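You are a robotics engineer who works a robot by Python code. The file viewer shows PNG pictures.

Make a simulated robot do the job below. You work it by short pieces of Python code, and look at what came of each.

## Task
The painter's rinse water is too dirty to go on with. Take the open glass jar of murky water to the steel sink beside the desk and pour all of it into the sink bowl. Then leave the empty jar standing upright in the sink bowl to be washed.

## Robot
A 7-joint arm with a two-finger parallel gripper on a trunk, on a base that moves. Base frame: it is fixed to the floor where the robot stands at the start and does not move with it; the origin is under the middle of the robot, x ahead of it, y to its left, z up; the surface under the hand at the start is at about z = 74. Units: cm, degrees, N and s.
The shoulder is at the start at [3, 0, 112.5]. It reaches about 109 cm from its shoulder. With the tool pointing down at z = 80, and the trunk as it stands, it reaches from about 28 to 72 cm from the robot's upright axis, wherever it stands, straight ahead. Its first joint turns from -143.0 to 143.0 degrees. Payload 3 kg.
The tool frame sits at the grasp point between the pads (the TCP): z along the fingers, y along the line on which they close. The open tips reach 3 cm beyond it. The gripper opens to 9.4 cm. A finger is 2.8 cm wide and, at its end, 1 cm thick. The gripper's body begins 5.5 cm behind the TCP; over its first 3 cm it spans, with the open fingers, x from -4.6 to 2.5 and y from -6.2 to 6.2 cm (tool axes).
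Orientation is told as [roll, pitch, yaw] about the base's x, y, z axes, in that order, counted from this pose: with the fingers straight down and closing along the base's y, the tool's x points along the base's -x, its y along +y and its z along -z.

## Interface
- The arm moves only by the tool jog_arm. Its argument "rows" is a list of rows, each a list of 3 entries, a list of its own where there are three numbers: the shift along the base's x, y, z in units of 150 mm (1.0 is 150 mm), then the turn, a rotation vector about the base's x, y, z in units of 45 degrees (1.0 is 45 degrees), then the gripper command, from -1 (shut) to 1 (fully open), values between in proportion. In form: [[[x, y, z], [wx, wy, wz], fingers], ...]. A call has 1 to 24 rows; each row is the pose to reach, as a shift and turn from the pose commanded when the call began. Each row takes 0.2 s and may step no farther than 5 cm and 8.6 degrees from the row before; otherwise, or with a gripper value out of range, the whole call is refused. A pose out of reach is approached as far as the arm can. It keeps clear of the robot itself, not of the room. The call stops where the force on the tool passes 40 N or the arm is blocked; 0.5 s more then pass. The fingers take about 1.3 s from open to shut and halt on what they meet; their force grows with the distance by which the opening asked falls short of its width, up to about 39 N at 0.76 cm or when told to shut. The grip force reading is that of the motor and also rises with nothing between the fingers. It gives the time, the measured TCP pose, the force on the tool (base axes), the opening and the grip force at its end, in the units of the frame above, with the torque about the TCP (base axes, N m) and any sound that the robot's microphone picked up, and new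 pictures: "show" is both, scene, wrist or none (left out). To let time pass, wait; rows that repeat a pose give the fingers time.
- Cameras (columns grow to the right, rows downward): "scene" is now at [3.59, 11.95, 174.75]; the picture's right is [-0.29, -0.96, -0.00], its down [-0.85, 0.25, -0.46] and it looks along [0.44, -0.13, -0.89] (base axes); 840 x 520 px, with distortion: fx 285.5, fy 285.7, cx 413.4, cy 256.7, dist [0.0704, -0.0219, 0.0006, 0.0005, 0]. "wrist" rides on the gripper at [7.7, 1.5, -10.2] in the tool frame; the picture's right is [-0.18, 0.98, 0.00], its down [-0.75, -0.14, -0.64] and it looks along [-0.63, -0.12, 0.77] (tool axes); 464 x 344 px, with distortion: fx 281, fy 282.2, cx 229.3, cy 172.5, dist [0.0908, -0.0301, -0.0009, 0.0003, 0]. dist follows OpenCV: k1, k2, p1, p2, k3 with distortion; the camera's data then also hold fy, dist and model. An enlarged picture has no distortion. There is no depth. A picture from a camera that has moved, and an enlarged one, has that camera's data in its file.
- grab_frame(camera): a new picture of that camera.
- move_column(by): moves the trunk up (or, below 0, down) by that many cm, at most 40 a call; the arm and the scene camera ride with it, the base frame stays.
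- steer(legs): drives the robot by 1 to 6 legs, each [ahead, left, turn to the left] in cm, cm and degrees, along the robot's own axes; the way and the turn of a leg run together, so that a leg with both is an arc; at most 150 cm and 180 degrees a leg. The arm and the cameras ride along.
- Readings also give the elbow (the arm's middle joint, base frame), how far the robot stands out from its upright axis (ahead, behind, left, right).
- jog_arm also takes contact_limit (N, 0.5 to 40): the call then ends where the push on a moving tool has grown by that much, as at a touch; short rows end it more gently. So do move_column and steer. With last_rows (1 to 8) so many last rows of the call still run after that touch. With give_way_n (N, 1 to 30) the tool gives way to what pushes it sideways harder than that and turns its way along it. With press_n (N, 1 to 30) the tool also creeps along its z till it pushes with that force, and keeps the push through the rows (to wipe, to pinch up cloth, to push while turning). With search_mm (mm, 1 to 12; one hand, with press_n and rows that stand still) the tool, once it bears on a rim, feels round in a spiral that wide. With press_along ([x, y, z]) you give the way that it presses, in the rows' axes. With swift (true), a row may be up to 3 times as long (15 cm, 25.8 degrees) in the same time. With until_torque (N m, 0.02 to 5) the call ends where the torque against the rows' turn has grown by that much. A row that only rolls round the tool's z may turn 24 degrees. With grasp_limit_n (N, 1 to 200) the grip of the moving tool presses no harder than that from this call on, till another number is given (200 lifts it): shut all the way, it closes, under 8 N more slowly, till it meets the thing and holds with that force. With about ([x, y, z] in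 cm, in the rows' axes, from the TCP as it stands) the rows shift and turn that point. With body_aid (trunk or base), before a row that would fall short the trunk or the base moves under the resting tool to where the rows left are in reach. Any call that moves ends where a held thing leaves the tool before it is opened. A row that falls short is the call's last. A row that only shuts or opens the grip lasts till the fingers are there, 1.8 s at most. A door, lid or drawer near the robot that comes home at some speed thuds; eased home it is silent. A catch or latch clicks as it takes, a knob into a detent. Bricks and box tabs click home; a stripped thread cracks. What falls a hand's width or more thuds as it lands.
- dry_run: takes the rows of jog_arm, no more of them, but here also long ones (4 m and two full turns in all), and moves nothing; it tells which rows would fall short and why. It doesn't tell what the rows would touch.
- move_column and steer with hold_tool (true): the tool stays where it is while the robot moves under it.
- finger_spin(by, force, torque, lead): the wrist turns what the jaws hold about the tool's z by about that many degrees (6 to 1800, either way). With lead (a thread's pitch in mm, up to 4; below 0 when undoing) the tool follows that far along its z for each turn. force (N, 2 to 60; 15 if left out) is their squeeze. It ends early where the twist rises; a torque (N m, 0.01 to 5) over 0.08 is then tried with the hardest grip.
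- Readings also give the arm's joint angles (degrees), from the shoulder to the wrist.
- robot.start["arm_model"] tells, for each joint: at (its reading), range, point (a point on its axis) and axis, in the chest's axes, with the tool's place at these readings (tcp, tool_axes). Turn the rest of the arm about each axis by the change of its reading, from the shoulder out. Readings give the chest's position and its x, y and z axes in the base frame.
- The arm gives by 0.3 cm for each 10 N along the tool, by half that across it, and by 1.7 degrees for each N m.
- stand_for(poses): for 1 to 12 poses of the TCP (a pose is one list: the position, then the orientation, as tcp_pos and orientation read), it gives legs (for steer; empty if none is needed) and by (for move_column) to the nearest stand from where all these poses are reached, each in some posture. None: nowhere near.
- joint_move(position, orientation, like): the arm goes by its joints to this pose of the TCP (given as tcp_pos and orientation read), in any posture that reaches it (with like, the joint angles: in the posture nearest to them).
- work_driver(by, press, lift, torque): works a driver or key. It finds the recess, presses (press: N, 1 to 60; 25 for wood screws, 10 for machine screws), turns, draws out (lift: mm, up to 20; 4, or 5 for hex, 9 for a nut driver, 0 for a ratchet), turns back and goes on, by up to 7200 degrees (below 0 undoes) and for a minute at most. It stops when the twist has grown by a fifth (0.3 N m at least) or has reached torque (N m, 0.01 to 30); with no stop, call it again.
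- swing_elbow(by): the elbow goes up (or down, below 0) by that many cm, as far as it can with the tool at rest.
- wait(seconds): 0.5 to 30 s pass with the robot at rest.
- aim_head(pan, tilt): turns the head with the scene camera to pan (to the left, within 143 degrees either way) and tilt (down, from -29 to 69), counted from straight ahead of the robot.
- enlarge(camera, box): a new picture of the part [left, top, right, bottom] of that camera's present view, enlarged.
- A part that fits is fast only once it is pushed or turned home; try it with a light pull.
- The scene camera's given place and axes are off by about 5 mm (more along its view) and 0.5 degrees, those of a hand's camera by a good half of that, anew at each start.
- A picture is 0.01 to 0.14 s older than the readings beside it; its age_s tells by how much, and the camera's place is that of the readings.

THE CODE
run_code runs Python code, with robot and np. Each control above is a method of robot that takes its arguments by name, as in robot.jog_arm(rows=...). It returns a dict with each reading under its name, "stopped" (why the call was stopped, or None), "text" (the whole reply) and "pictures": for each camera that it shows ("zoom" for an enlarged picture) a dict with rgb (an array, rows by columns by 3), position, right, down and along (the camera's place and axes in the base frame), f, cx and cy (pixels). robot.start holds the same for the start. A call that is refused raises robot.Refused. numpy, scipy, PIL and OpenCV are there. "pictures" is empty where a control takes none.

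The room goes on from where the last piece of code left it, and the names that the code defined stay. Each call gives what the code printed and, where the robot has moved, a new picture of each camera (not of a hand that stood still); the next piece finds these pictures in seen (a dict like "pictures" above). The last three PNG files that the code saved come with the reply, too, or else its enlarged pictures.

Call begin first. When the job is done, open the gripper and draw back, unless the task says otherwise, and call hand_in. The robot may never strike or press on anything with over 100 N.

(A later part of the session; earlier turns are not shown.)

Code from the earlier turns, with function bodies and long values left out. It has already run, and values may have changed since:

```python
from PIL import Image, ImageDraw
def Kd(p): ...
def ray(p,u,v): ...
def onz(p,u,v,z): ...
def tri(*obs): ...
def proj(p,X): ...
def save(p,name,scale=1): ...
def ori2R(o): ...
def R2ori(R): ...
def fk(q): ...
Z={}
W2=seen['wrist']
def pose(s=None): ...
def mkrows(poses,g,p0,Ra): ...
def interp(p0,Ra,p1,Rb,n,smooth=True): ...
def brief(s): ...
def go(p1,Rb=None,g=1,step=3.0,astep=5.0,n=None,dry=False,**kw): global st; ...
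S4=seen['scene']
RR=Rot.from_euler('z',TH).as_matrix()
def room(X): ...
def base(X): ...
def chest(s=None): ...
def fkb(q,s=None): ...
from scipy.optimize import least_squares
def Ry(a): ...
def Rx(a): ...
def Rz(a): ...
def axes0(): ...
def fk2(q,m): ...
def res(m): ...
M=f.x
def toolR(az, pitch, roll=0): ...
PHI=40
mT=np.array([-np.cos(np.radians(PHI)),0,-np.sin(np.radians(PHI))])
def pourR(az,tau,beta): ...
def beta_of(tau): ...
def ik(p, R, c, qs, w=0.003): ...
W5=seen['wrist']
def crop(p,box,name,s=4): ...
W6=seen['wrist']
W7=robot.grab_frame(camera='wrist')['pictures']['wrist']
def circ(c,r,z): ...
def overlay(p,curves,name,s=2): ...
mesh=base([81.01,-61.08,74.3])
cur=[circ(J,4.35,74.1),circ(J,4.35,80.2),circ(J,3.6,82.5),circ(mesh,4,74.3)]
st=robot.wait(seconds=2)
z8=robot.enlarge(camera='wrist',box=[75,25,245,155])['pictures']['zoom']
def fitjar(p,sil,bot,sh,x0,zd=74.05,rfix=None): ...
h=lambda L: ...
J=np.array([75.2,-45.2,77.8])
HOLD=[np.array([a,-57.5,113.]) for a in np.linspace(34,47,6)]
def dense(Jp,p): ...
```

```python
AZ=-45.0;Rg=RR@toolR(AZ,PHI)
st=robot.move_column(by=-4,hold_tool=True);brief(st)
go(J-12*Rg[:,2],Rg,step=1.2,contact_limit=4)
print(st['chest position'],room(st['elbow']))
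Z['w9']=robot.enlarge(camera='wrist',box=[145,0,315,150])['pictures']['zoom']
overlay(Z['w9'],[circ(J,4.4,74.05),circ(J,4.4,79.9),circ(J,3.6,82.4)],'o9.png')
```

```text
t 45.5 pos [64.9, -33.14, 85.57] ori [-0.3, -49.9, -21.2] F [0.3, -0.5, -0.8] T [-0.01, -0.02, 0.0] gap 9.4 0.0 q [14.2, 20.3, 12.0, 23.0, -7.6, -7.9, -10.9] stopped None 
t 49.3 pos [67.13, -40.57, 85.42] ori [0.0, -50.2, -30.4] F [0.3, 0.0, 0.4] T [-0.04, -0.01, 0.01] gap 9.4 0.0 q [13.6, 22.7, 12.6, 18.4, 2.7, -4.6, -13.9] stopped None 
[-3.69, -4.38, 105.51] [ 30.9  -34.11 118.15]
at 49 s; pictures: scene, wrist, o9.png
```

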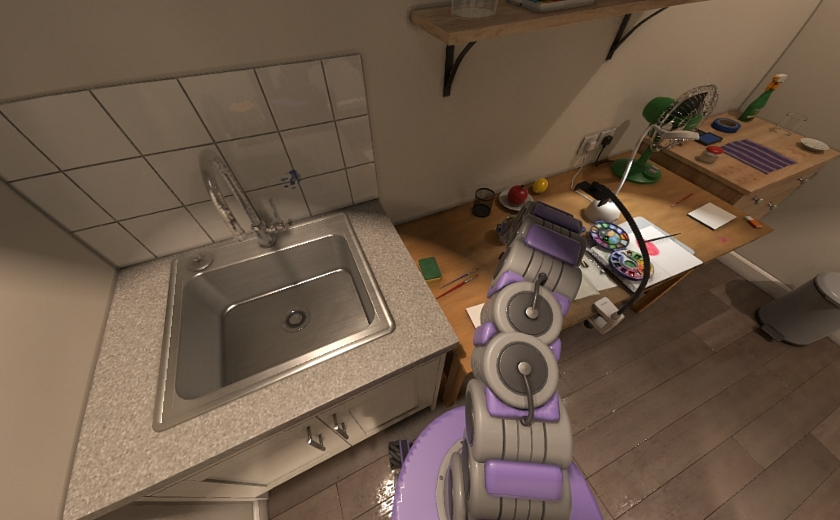

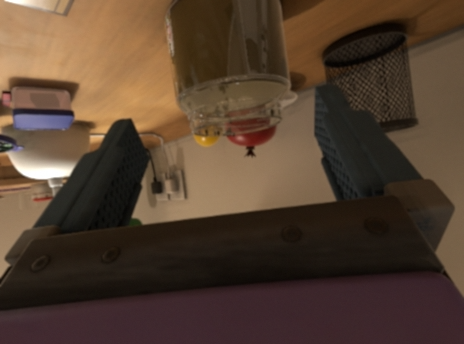

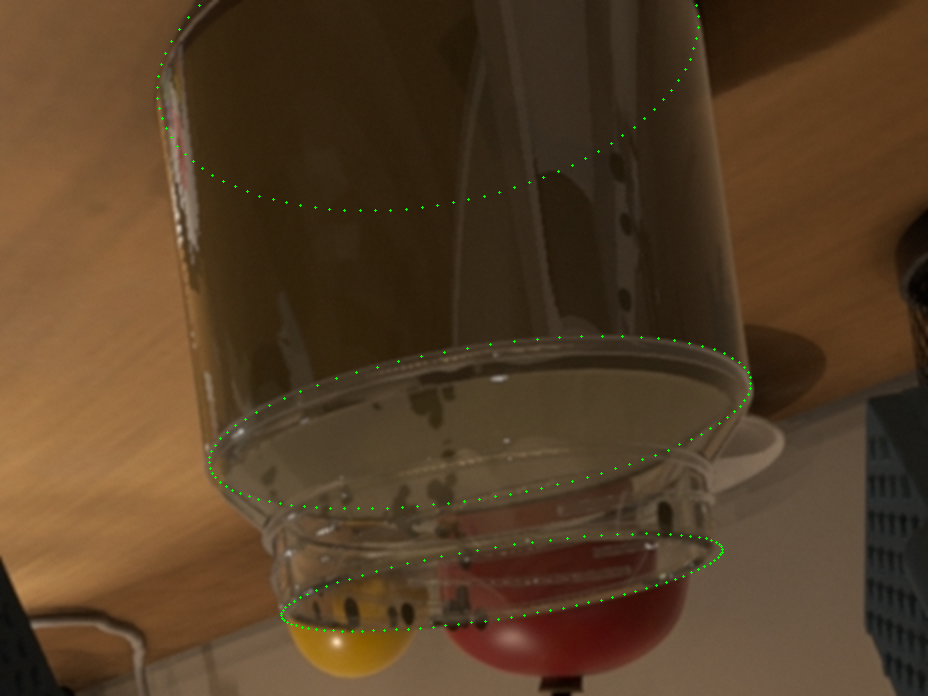

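```python
W9=seen['wrist']
Z['fl']=robot.enlarge(camera='wrist',box=[90,105,170,185])['pictures']['zoom']
Z['fr']=robot.enlarge(camera='wrist',box=[290,72,370,152])['pictures']['zoom']
p,R=pose()
def tool2b(X): return np.atleast_2d(X)@R.T+p
for nm,y in (('fl',-4.7),('fr',4.7)):
    L=np.vstack([np.linspace([1.4,y,-3],[1.4,y,3],30),np.linspace([1.4,y,3],[-1.4,y,3],15),np.linspace([-1.4,y,3],[-1.4,y,-3],30)])
    overlay(Z[nm],[tool2b(L)],nm+'.png')
print(fitjar(Z['w9'],h([(163,130),(183,290),(203,440),(706,50),(727,200),(745,340)]),[],h([(300,390),(400,362),(520,341),(640,337)]),[75.2,-45.2,4.4,80],rfix=4.4))
```

```text
(array([ 75.11, -45.13,   4.4 ,  79.94]), np.float64(0.017434703611228383))
at 49 s; pictures: fl.png, fr.png
```

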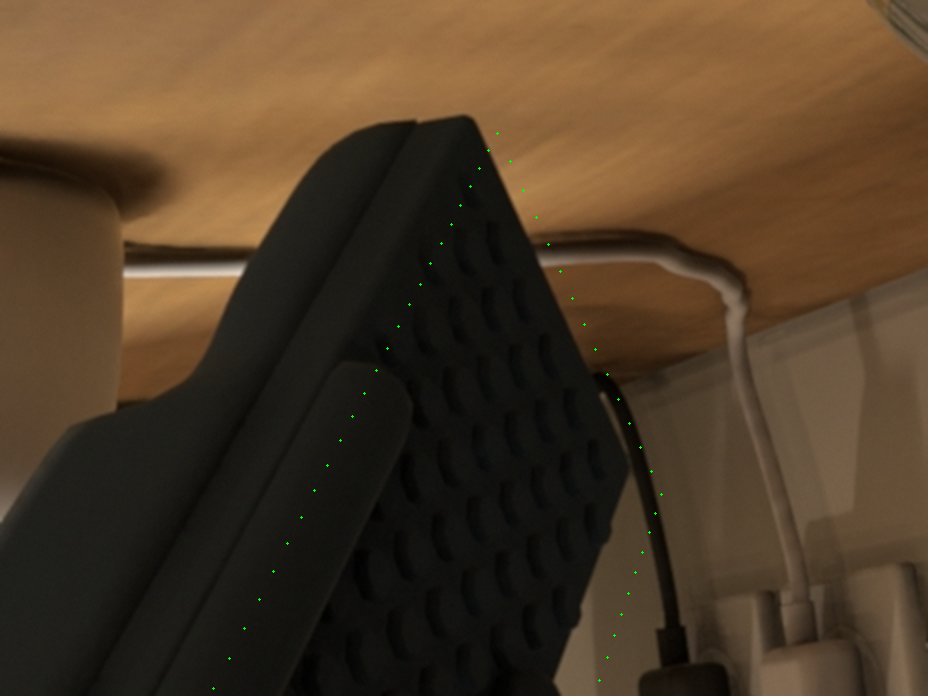

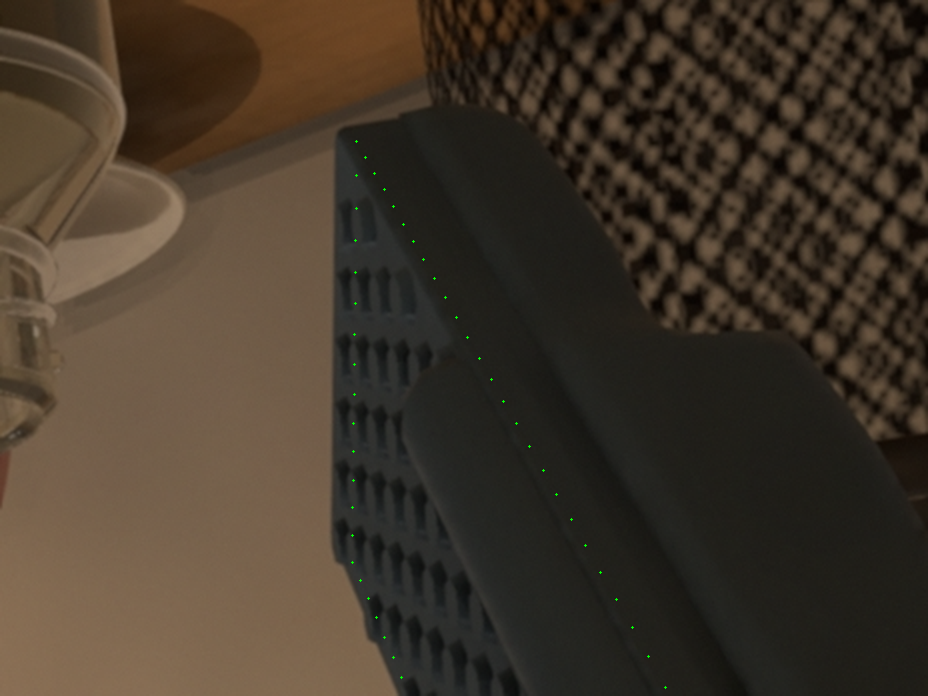

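```python
J=np.array([75.13,-45.15,77.7])+0.14*Rg[:,1]
go(J-6.5*Rg[:,2],Rg,step=1.0,contact_limit=2.5)
W10=robot.grab_frame(camera='wrist')['pictures']['wrist']
Ja=J-0.14*Rg[:,1]
overlay(W10,[circ(Ja,4.4,74.05),circ(Ja,4.4,79.95),circ(Ja,3.55,82.4)],'o10.png',3)
p,R=pose();print('jar in tool',(J-p)@R,room(st['elbow']))
```

```text
t 52.7 pos [71.04, -42.65, 82.04] ori [0.0, -50.0, -30.4] F [0.1, 0.2, -0.5] T [0.01, -0.02, -0.02] gap 9.4 0.2 q [17.3, 26.6, 7.9, 13.9, -0.8, -2.0, -2.9] stopped None 
jar in tool [0.24 0.05 6.46] [ 33.98 -34.7  113.11]
at 53 s; pictures: scene, wrist, o10.png
```

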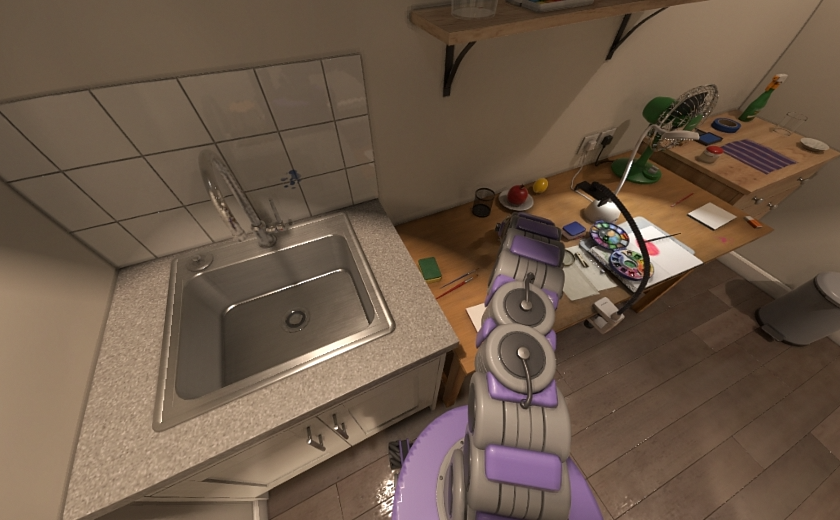

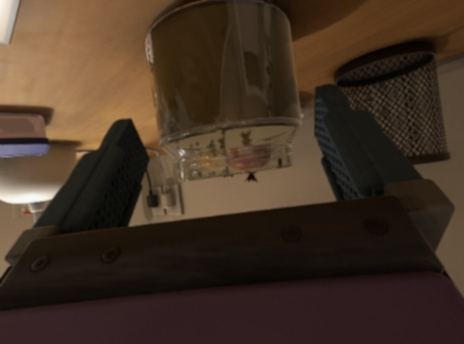

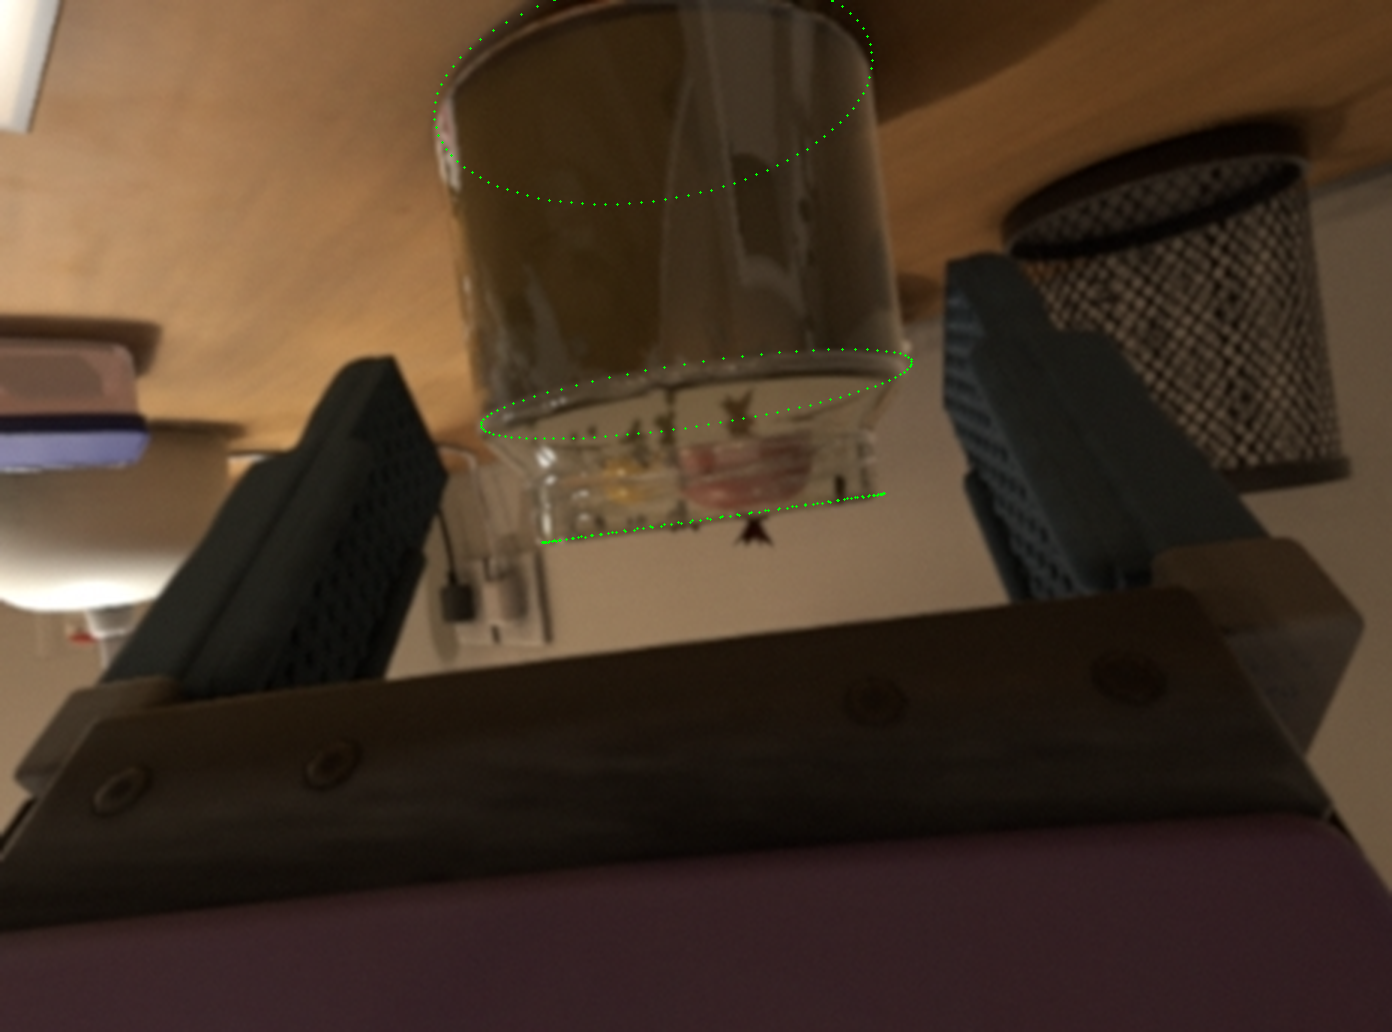

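```python
def bright(p,name,g=0.55,s=2):
    a=(np.clip(p['rgb']/255.,0,1)**g*255).astype('uint8');im=Image.fromarray(a);im.resize((im.width*s,im.height*s),Image.LANCZOS).save(name)
bright(robot.enlarge(camera='wrist',box=[30,105,190,245])['pictures']['zoom'],'fl.png')
bright(robot.enlarge(camera='wrist',box=[280,72,440,212])['pictures']['zoom'],'fr.png')
im=Image.fromarray(Z['sinks3']['rgb']).crop((510,190,730,340));im.resize((1100,750),Image.LANCZOS).save('fs.png')
```

```text
at 53 s; pictures: fl.png, fr.png, fs.png
```

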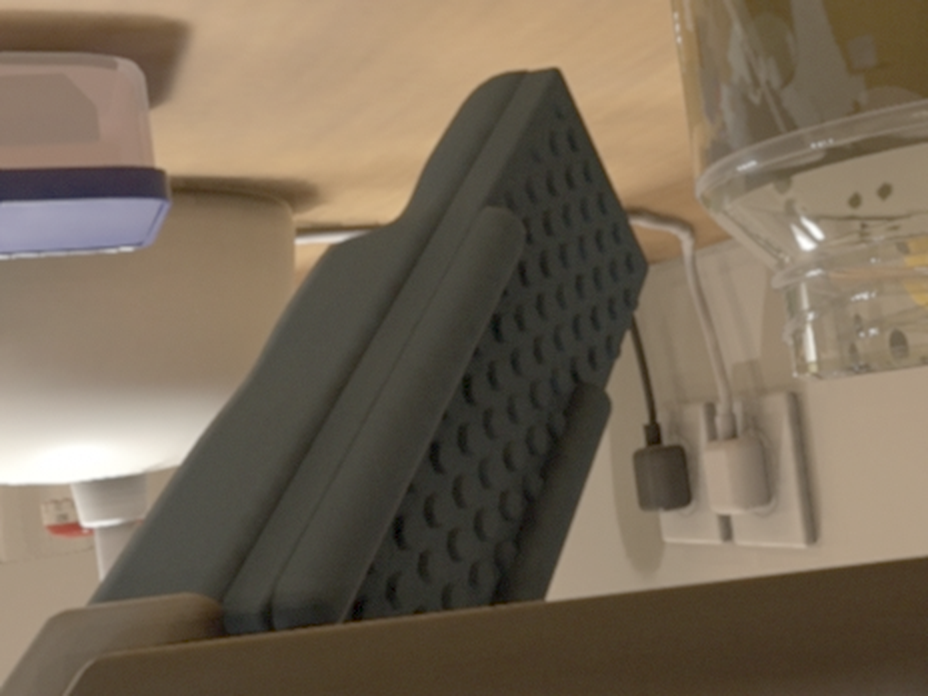

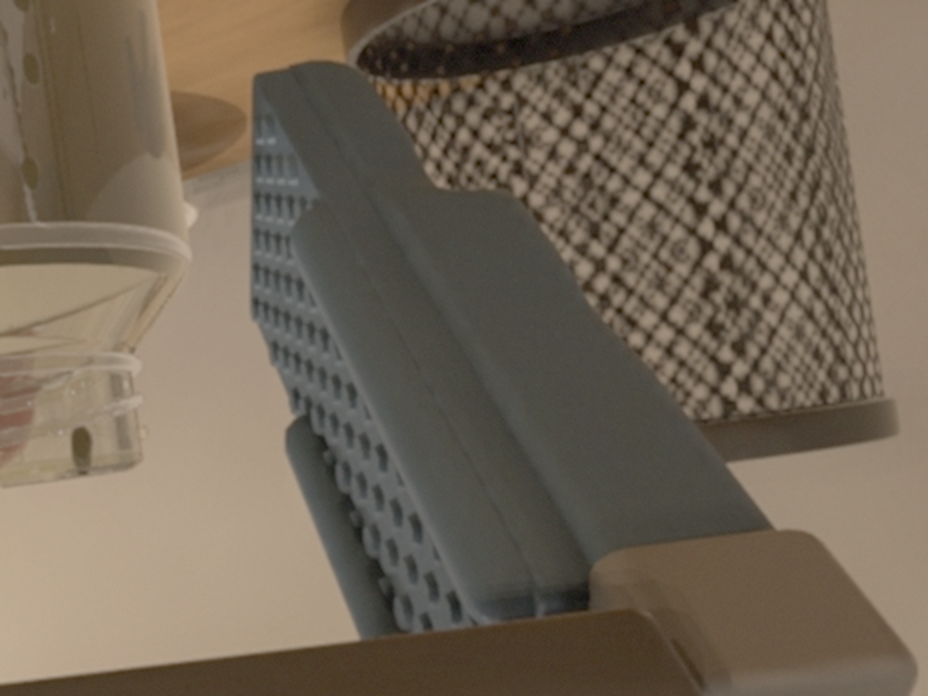

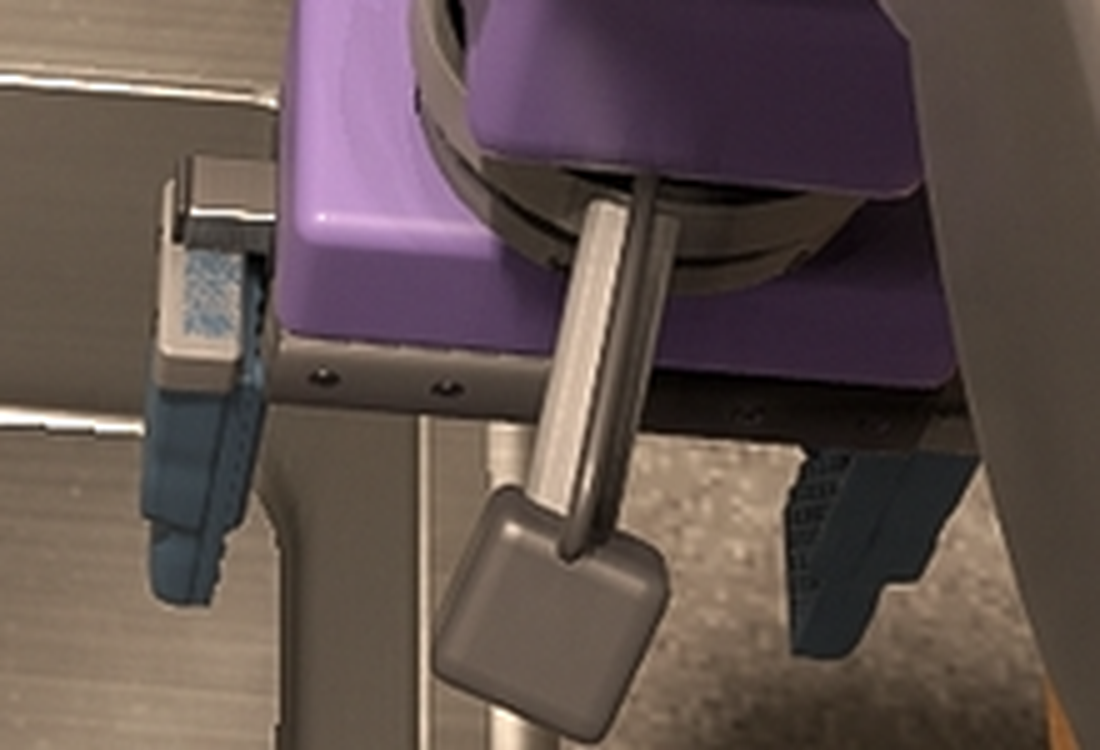

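```python
def jarov(name):
    W=robot.grab_frame(camera='wrist')['pictures']['wrist']
    overlay(W,[circ(Ja,4.4,74.05),circ(Ja,4.4,79.95),circ(Ja,3.55,82.4)],name,2)
    p,R=pose();print('jar in tool',(J-p)@R);return W
go(J-3.2*Rg[:,2],Rg,n=12,contact_limit=2);W11=jarov('o11.png')
if not st['stopped']:
    go(J-2.0*Rg[:,2],Rg,n=8,contact_limit=2);W12=jarov('o12.png')
```

```text
t 55.4 pos [73.14, -43.72, 79.75] ori [0.1, -49.8, -31.1] F [0.1, -0.4, -0.5] T [-0.02, 0.0, -0.02] gap 9.4 0.2 q [18.0, 29.1, 6.7, 10.6, 0.4, 0.0, -1.1] stopped None 
jar in tool [-0.01 -0.06  3.19]
t 57.4 pos [73.94, -44.24, 79.06] ori [0.2, -49.8, -30.4] F [-0.1, 0.4, 0.8] T [0.01, 0.01, 0.0] gap 9.4 0.0 q [20.6, 30.0, 4.9, 9.3, 0.9, 0.9, -0.9] stopped None 
jar in tool [ 0.08 -0.05  2.01]
at 57 s; pictures: scene, wrist, o11.png, o12.png
```

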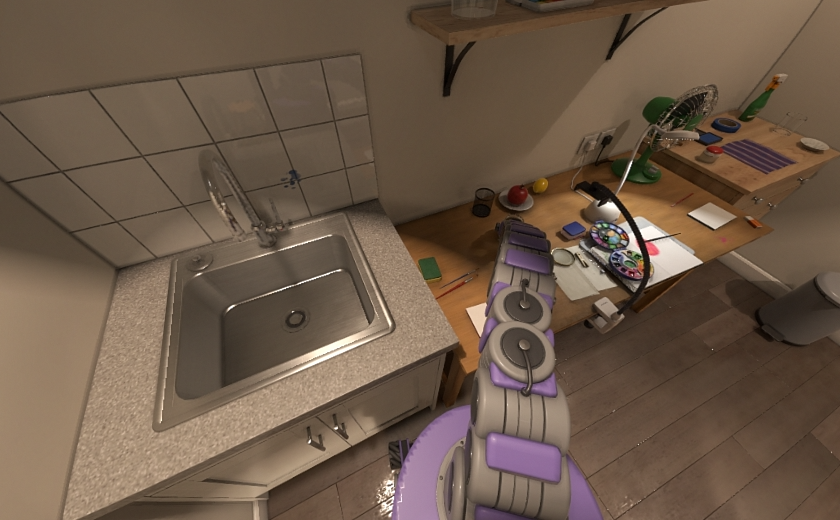

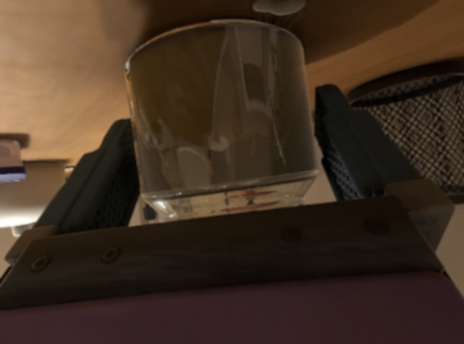

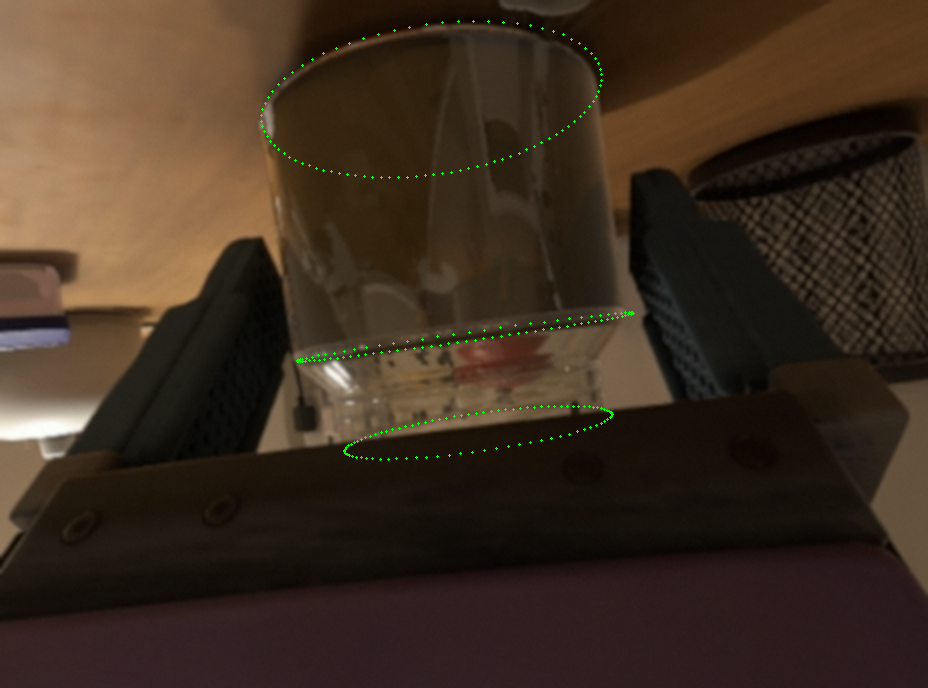

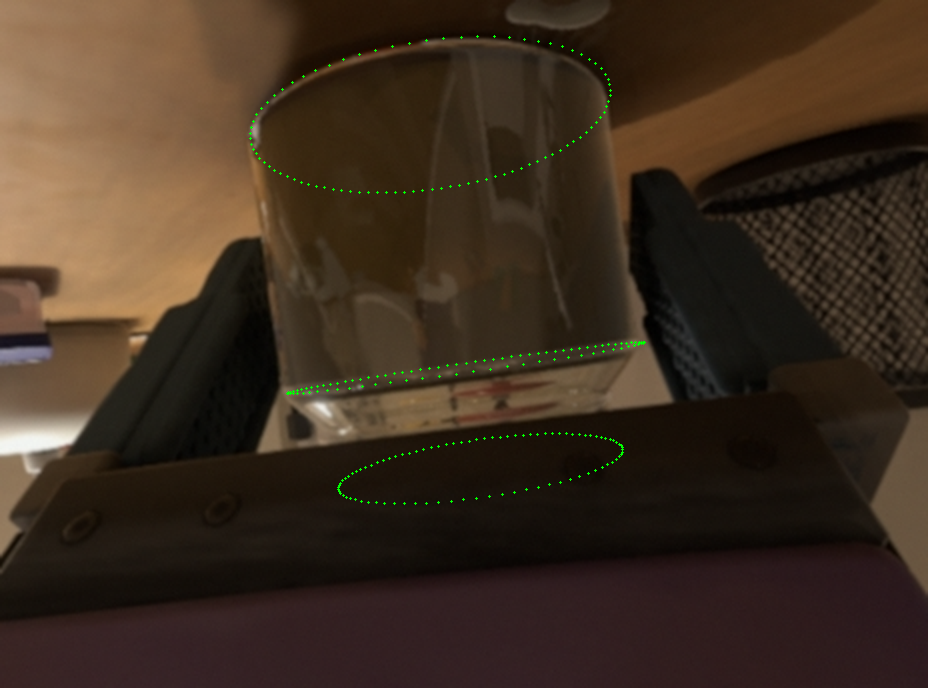

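```python
go(J-1.1*Rg[:,2]-0.05*Rg[:,1],Rg,n=8,contact_limit=2);W13=jarov('o13.png')
if not st['stopped']:
    z0=[[0,0,0],[0,0,0]]
    st=robot.jog_arm(rows=[z0+[-1]]*8,grasp_limit_n=32);brief(st)
    W14=jarov('o14.png')
    print(st['text'])
```

```text
t 59.6 pos [74.34, -44.49, 78.4] ori [-0.4, -50.2, -30.2] F [0.3, -0.4, -0.1] T [-0.02, 0.02, -0.01] gap 9.4 0.2 q [20.5, 30.9, 4.9, 8.3, 1.0, 1.2, -0.8] stopped None 
jar in tool [-0.11 -0.02  1.23]
t 61.9 pos [74.34, -44.5, 78.41] ori [-0.3, -50.2, -30.1] F [0.7, 1.3, -0.6] T [0.02, -0.01, 0.04] gap 9.2 30.2 q [21.0, 30.9, 4.6, 8.3, 1.1, 1.3, -0.8] stopped None 
jar in tool [-0.1  -0.02  1.23]
t: 61.9
tcp_pos: [74.34, -44.5, 78.41]
orientation: [-0.3, -50.2, -30.1]
force: [0.7, 1.3, -0.6]
mean force: [0.48, 1.44, 0.36]
wrist_torque: [0.02, -0.01, 0.04]
finger_gap: 9.2
grip_force: 30.2
joint angles: [21.0, 30.9, 4.6, 8.3, 1.1, 1.3, -0.8]
elbow: [42.75, -26.32, 106.95]
joints allow a turn about the tool's z of: [200.0, -220.0]
trunk travel left (down, up): [-6.2, 32.8]
robot x, y, heading: [-4.16, -4.16, -0.2]
stands out: [83.9, 29.7, 27.0, 46.9]
chest position: [-3.64, -4.28, 105.57]
chest axes: [[1.0, -0.0003, -0.0032], [0.0003, 1.0, 0.0012], [0.0032, -0.0012, 1.0]]
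head pan, tilt: [-9.9, 50.0]
at 62 s; pictures: scene, wrist, o13.png, o14.png
```

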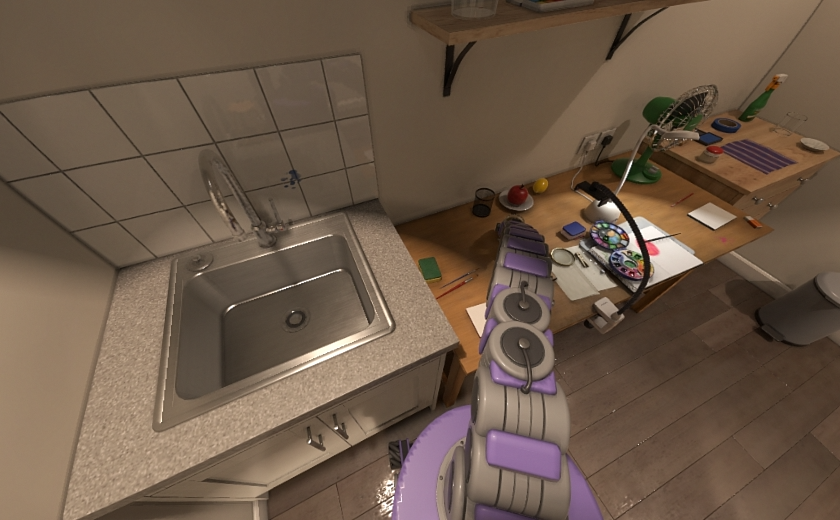

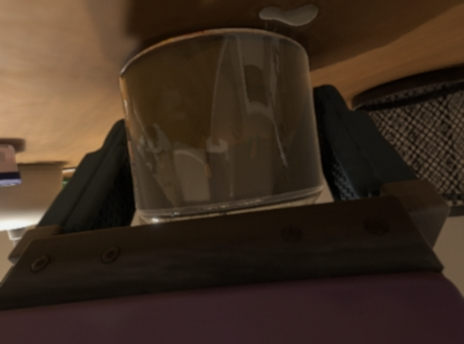

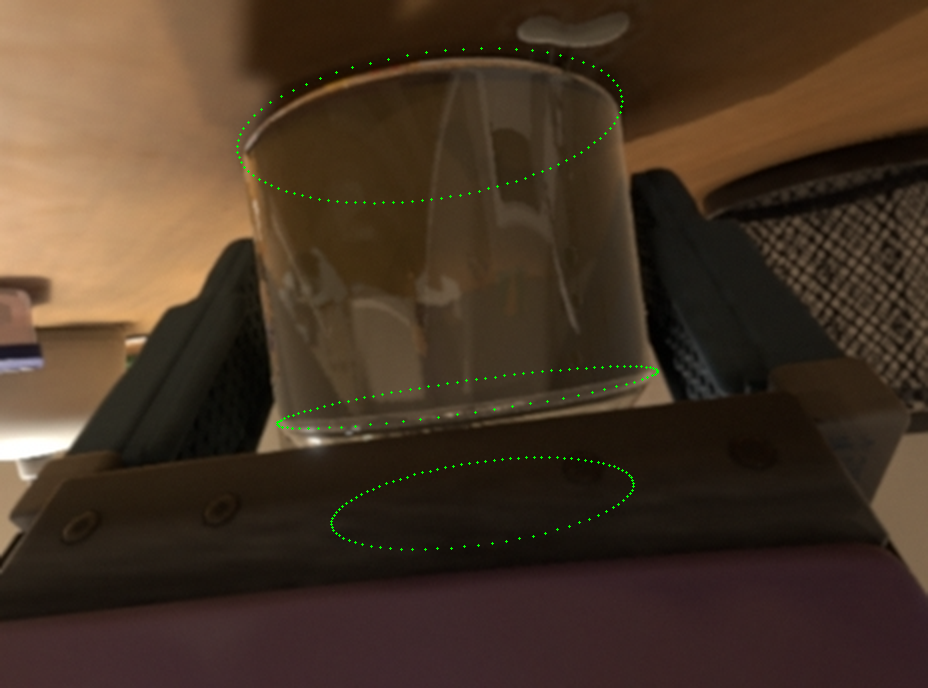

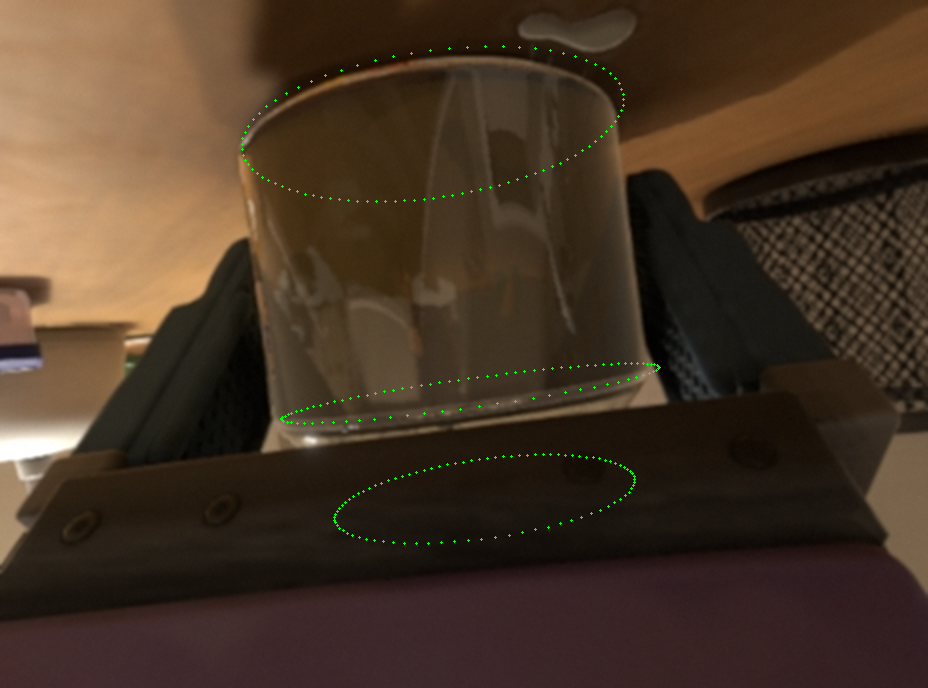

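```python
p9=np.array([67.13,-40.57,85.42]);R9=ori2R([0,-50.2,-30.4])
def toolplane(pic,u,v,ax,val,p=p9,R=R9):
    o,d=ray(pic,u,v);o=(o-p)@R+[-0.08,0.14,0.05];d=d@R
    return o+d*(val-o[ax])/d[ax]
for nm,u in [('fr',(340,130)),('fr',(450,350)),('fr',(425,372)),('fl',(472,118)),('fl',(345,362)),('fl',(385,370))]:
    print(nm,u,toolplane(Z[nm],u[0]/2,u[1]/2,0,1.4))
for u,y in [((322.5,157.5),4.42),((141.5,185),-4.42),((315.3,135),4.7),((149,158),-4.7)]:
    print(u,toolplane(W9,*u,1,y))
def halfw(f,z):
    r=4.4 if z<=80 else max(3.55,4.4-(z-80)*0.85)
    if z>82.4: r=0
    return np.sqrt(max(0,r*r-f*f))
c,s_=np.cos(np.radians(40)),np.sin(np.radians(40))
for zc,s in [(77.7,1.2),(78.4,2.0),(78.6,2.2),(78.8,2.0),(78.9,1.8),(79,2.0)]:
    def fz(x,z): return (-x*s_+(z-s)*c, zc-x*c-(z-s)*s_)
    up=max(halfw(*fz(x,z)) for x in (-1.4,-1.2,-1.0) for z in np.linspace(-3,0.7,30))
    lo=max(halfw(*fz(x,z)) for x in (1.4,1.2,1.0) for z in np.linspace(-3,0.7,30))
    print(zc,s,'upper rib',round(up,2),'lower rib',round(lo,2),'pad line from z',round(max(zc-(3-s)/s_,zc-1.4/c),2),'to',min(80,zc+1.4/c))
```

```text
fr (340, 130) [1.4  4.75 3.05]
fr (450, 350) [1.4  4.7  0.54]
fr (425, 372) [1.4  4.54 0.38]
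fl (472, 118) [ 1.4  -4.71  3.14]
fl (345, 362) [ 1.4  -4.69  0.56]
fl (385, 370) [ 1.4  -4.43  0.42]
(322.5, 157.5) [-0.56  4.42  0.08]
(141.5, 185) [-0.93 -4.42  0.43]
(315.3, 135) [-1.1   4.7   2.69]
(149, 158) [-1.14 -4.7   3.02]
77.7 1.2 upper rib 4.4 lower rib 4.28 pad line from z 75.87 to 79.52757020506519
78.4 2.0 upper rib 4.38 lower rib 4.08 pad line from z 76.84 to 80
78.6 2.2 upper rib 4.09 lower rib 4.02 pad line from z 77.36 to 80
78.8 2.0 upper rib 4.04 lower rib 4.08 pad line from z 77.24 to 80
78.9 1.8 upper rib 4.08 lower rib 4.14 pad line from z 77.07 to 80
79 2.0 upper rib 3.87 lower rib 4.08 pad line from z 77.44 to 80
at 62 s; pictures: none, as the robot has not moved
```

```python
st=robot.jog_arm(rows=[z0+[1]]*5);brief(st)
p,R=pose()
J=J-((J-p)@R[:,1])*R[:,1]
go(J-2.3*Rg[:,2],Rg,n=8,contact_limit=2.5)
Jg=np.array([J[0],J[1],78.85])
go(Jg-2.15*Rg[:,2],Rg,n=8,contact_limit=2.5)
Ja=J-0.14*Rg[:,1]
W15=jarov('o15.png');p,R=pose();print((Jg-p)@R)
```

```text
t 63.2 pos [74.32, -44.54, 78.39] ori [-0.3, -50.1, -30.1] F [0.4, 0.2, 0.2] T [-0.03, -0.02, 0.01] gap 9.38 0.1 q [21.0, 30.9, 4.6, 8.3, 1.1, 1.4, -0.8] stopped None 
t 65.2 pos [73.65, -44.32, 79.12] ori [-0.3, -50.1, -30.1] F [0.1, 0.2, 1.0] T [-0.02, 0.02, -0.01] gap 9.38 0.0 q [20.6, 29.8, 5.0, 9.8, 0.7, 0.4, -1.1] stopped None 
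t 67.2 pos [73.85, -44.08, 80.2] ori [-0.4, -50.0, -30.6] F [0.2, -0.4, 0.5] T [0.01, 0.02, 0.01] gap 9.38 0.0 q [18.1, 29.5, 6.6, 9.7, 0.4, 0.9, -1.0] stopped None 
jar in tool [ 0.86 -0.13  2.87]
[-0.02 -0.14  2.13]
at 67 s; pictures: scene, wrist, o15.png
```

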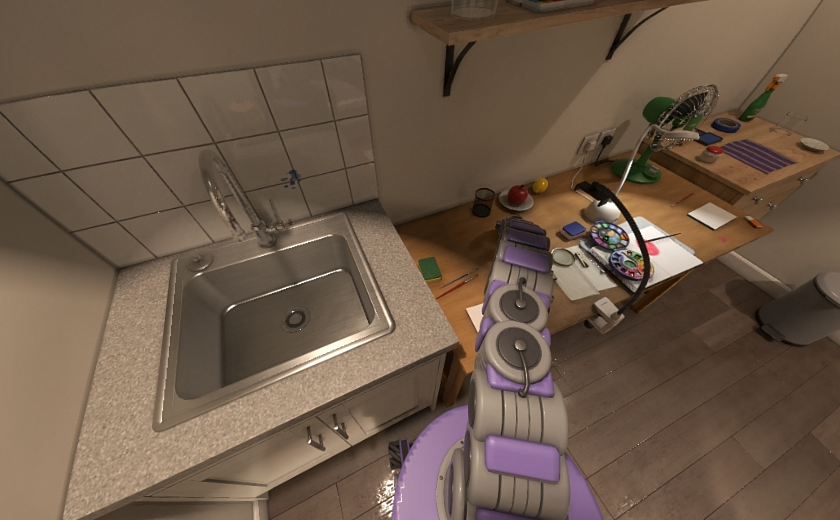

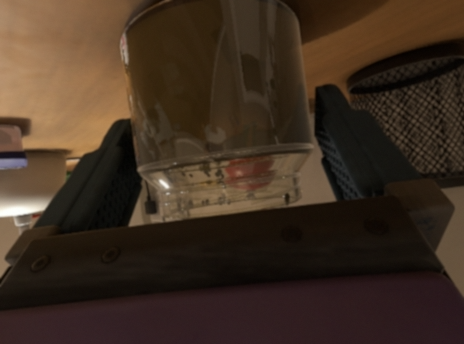

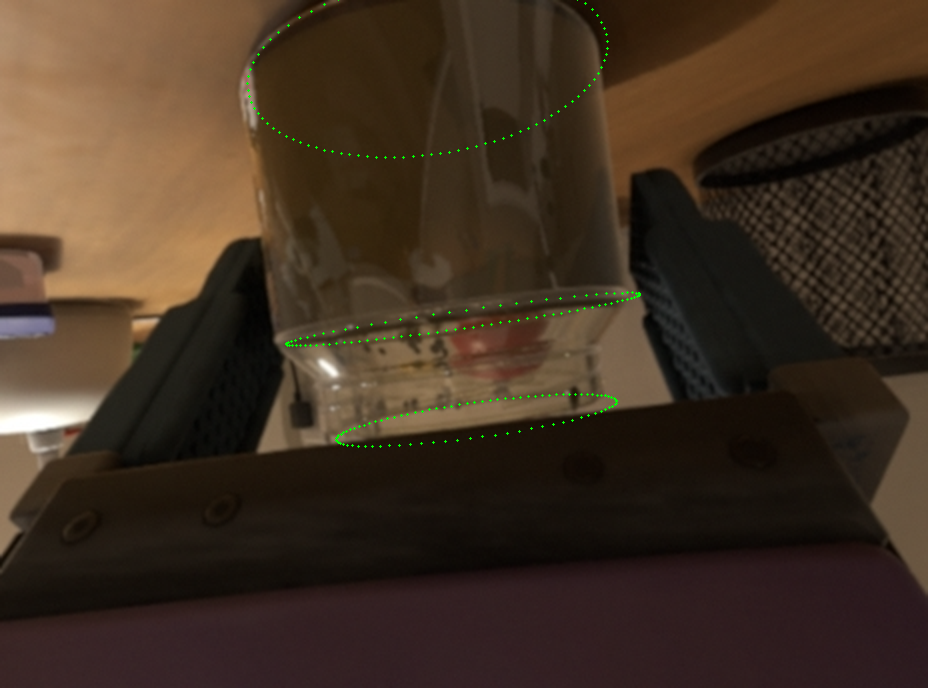

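```python
p,R=pose()
st=robot.jog_arm(rows=mkrows(interp(p,R,p-0.25*R[:,1],R,4),1,p,R));brief(st)
st=robot.jog_arm(rows=[z0+[-1]]*8,grasp_limit_n=35);brief(st)
Jg=Jg-0.15*Rg[:,1];Ja=Jg-0.14*Rg[:,1]
W16=jarov('o16.png');print(st['text'])
```

```text
t 68.3 pos [73.55, -44.16, 80.26] ori [-0.3, -50.0, -30.6] F [-0.4, -0.1, -0.9] T [0.03, 0.03, -0.01] gap 9.38 0.1 q [18.5, 29.3, 6.4, 9.9, 0.3, 0.7, -1.1] stopped None 
t 70.5 pos [73.66, -44.34, 80.21] ori [0.4, -50.1, -31.4] F [0.1, 0.4, 0.3] T [0.05, -0.13, 0.07] gap 8.79 34.6 q [19.9, 29.3, 5.5, 10.0, 0.8, 0.6, -0.9] stopped None 
jar in tool [0.85 0.17 2.9 ]
t: 70.5
tcp_pos: [73.66, -44.34, 80.21]
orientation: [0.4, -50.1, -31.4]
force: [0.1, 0.4, 0.3]
mean force: [-0.43, 0.37, 0.21]
wrist_torque: [0.05, -0.13, 0.07]
finger_gap: 8.79
grip_force: 34.6
joint angles: [19.9, 29.3, 5.5, 10.0, 0.8, 0.6, -0.9]
elbow: [42.6, -25.65, 109.61]
joints allow a turn about the tool's z of: [200.0, -230.0]
trunk travel left (down, up): [-6.2, 32.8]
robot x, y, heading: [-4.15, -4.16, -0.2]
stands out: [83.1, 29.8, 27.0, 46.4]
chest position: [-3.64, -4.31, 105.57]
chest axes: [[1.0, -0.0003, -0.0032], [0.0003, 1.0, 0.0015], [0.0032, -0.0015, 1.0]]
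head pan, tilt: [-9.9, 50.0]
at 71 s; pictures: scene, wrist, o16.png
```

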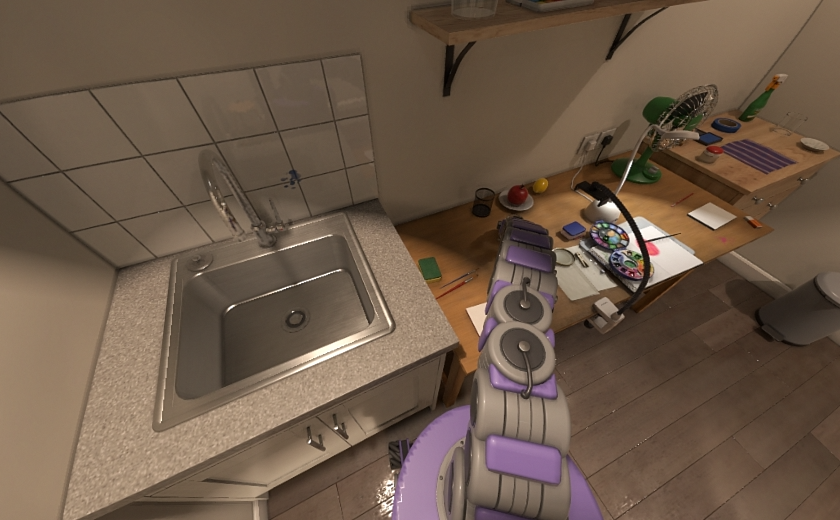

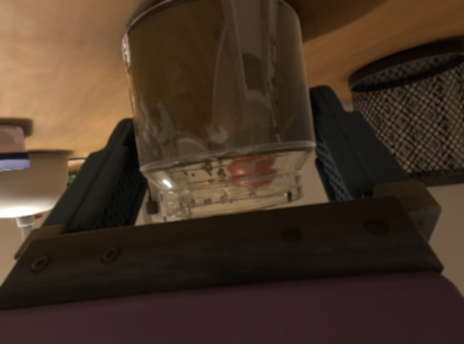

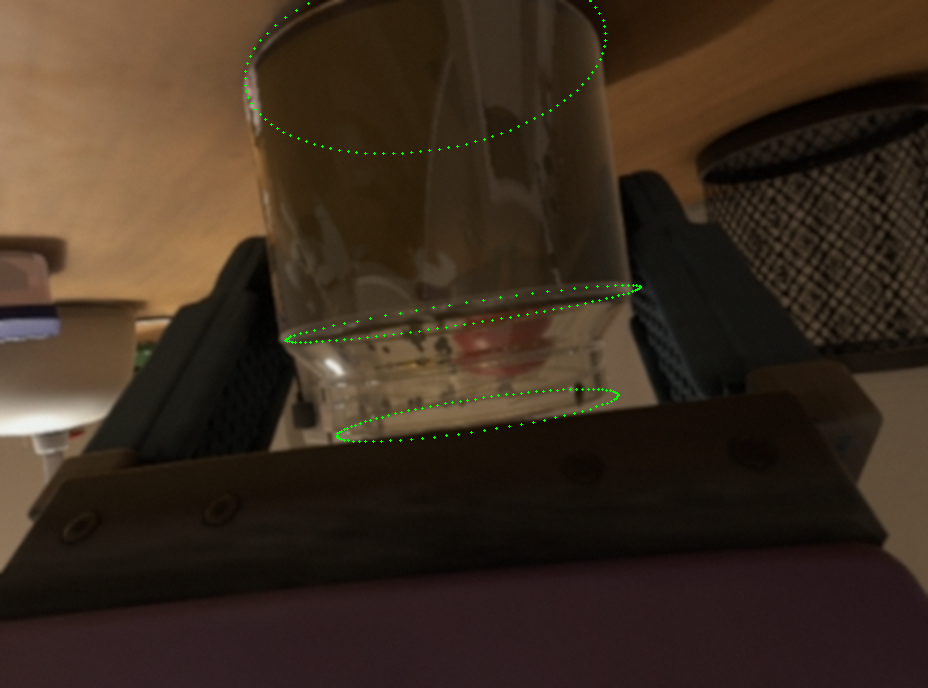

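```python
p,R=pose()
Jc=np.array([Jg[0],Jg[1],74.05]);Jc=Jc-((Jc-p)@Rg[:,1])*Rg[:,1]
BOT=(Jc-p)@R; UP=np.array([0,0,1.])@R; print(BOT,UP,mT)
go(p+[0,0,3],R,g=-1,n=12)
w=robot.wait(seconds=2);print(w['text'][:330]);st=w
def heldov(name):
    W=robot.grab_frame(camera='wrist')['pictures']['wrist']
    p,R=pose();e1=np.cross(UP,[0,1,0]);e1/=np.linalg.norm(e1);e2=np.cross(UP,e1);t=np.linspace(0,2*np.pi,90)[:,None]
    cs=[(BOT+[0,-0.14,0]+UP*hh+rr*(np.cos(t)*e1+np.sin(t)*e2))@R.T+p for hh,rr in((0,4.4),(5.9,4.4),(8.35,3.55))]
    overlay(W,cs,name,2);return W
W17=heldov('o17.png')
```

```text
[ 3.65 -0.01  5.24] [-0.77  0.   -0.64] [-0.77  0.   -0.64]
t 73.3 pos [73.71, -44.41, 83.27] ori [0.4, -49.8, -31.1] F [-0.5, -0.5, -5.5] T [0.0, 0.07, 0.01] gap 8.79 35.1 q [18.2, 28.0, 6.9, 10.5, -0.2, 1.3, -1.4] stopped None 
t: 75.3
tcp_pos: [73.69, -44.47, 83.19]
orientation: [0.4, -49.8, -31.1]
force: [-0.6, -0.2, -4.4]
mean force: [-0.19, -0.11, -5.05]
wrist_torque: [0.07, 0.09, -0.01]
finger_gap: 8.79
grip_force: 34.6
joint angles: [18.2, 28.0, 6.9, 10.5, -0.2, 1.3, -1.4]
elbow: [42.28, -25.83, 112.32]
trunk travel left (down, up): [-6.2, 32.8]
at 75 s; pictures: scene, wrist, o17.png
```

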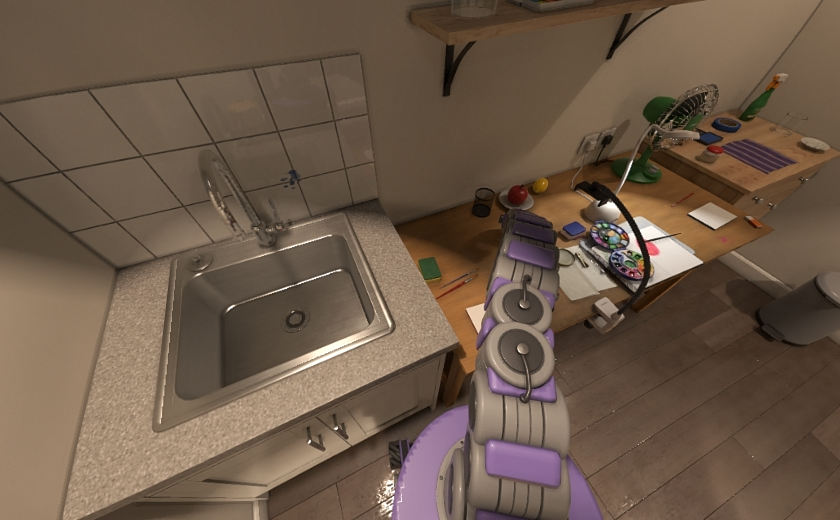

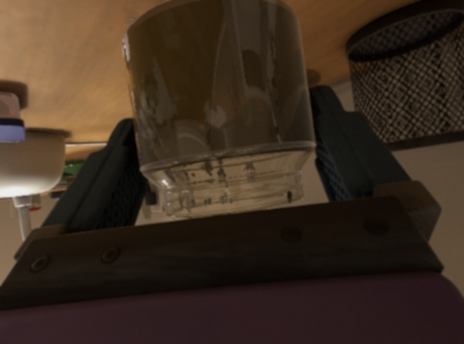

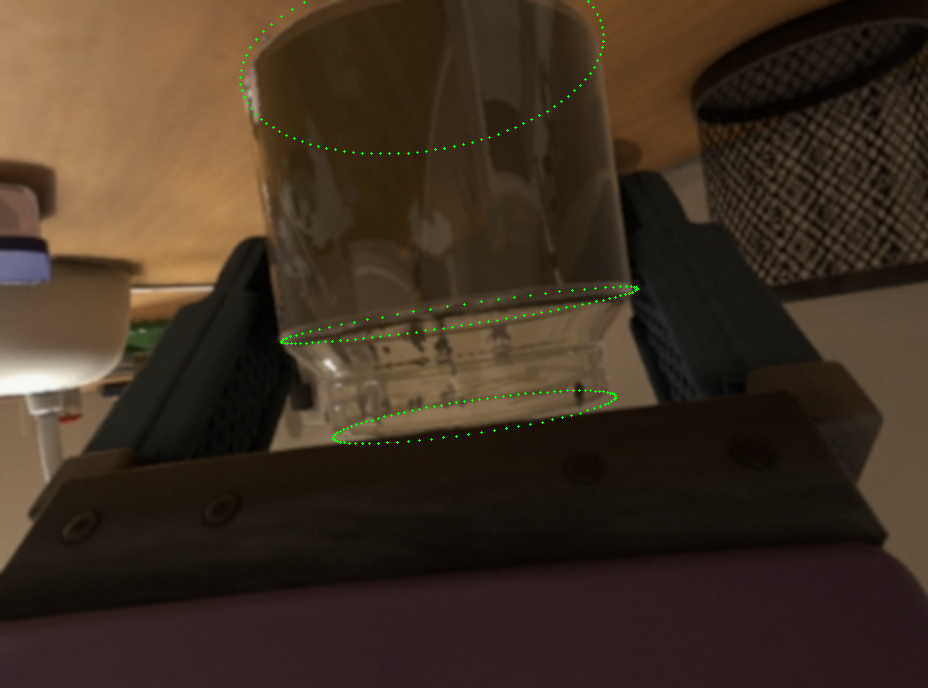

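```python
def gor(pr,az,pitch=PHI,**kw):
    kw.setdefault('g',-1);kw.setdefault('n',24)
    s=go(base(pr),RR@toolR(az,pitch),**kw)
    if s: print('   room',room(s['tcp_pos']),'elbow',room(s['elbow']),'chest',s['chest position'][2])
    return s
gor([57,-44,89],-35,dry=True)
gor([57,-44,89],-35)
if not st['stopped']: gor([56,-34,104],-28)
W18=heldov('o18.png')
```

```text
every row is in reach
t 80.5 pos [66.1, -28.08, 89.18] ori [-0.3, -50.3, -20.3] F [0.2, -0.5, -4.7] T [0.03, 0.12, 0.0] gap 8.79 35.1 q [11.7, 18.5, 9.4, 24.2, 3.6, -8.0, -15.9] stopped None 
   room [ 56.96 -43.74  89.18] elbow [ 31.28 -28.47 124.03] chest 105.42
t 85.5 pos [63.03, -19.16, 103.98] ori [0.2, -49.9, -13.5] F [-1.1, 0.5, -4.8] T [0.02, 0.08, 0.01] gap 8.79 34.4 q [11.2, 10.5, 3.2, 27.9, 10.9, -4.6, -15.4] stopped None 
   room [ 56.23 -34.33 103.98] elbow [ 26.83 -19.96 136.93] chest 105.43
at 86 s; pictures: scene, wrist, o18.png
```

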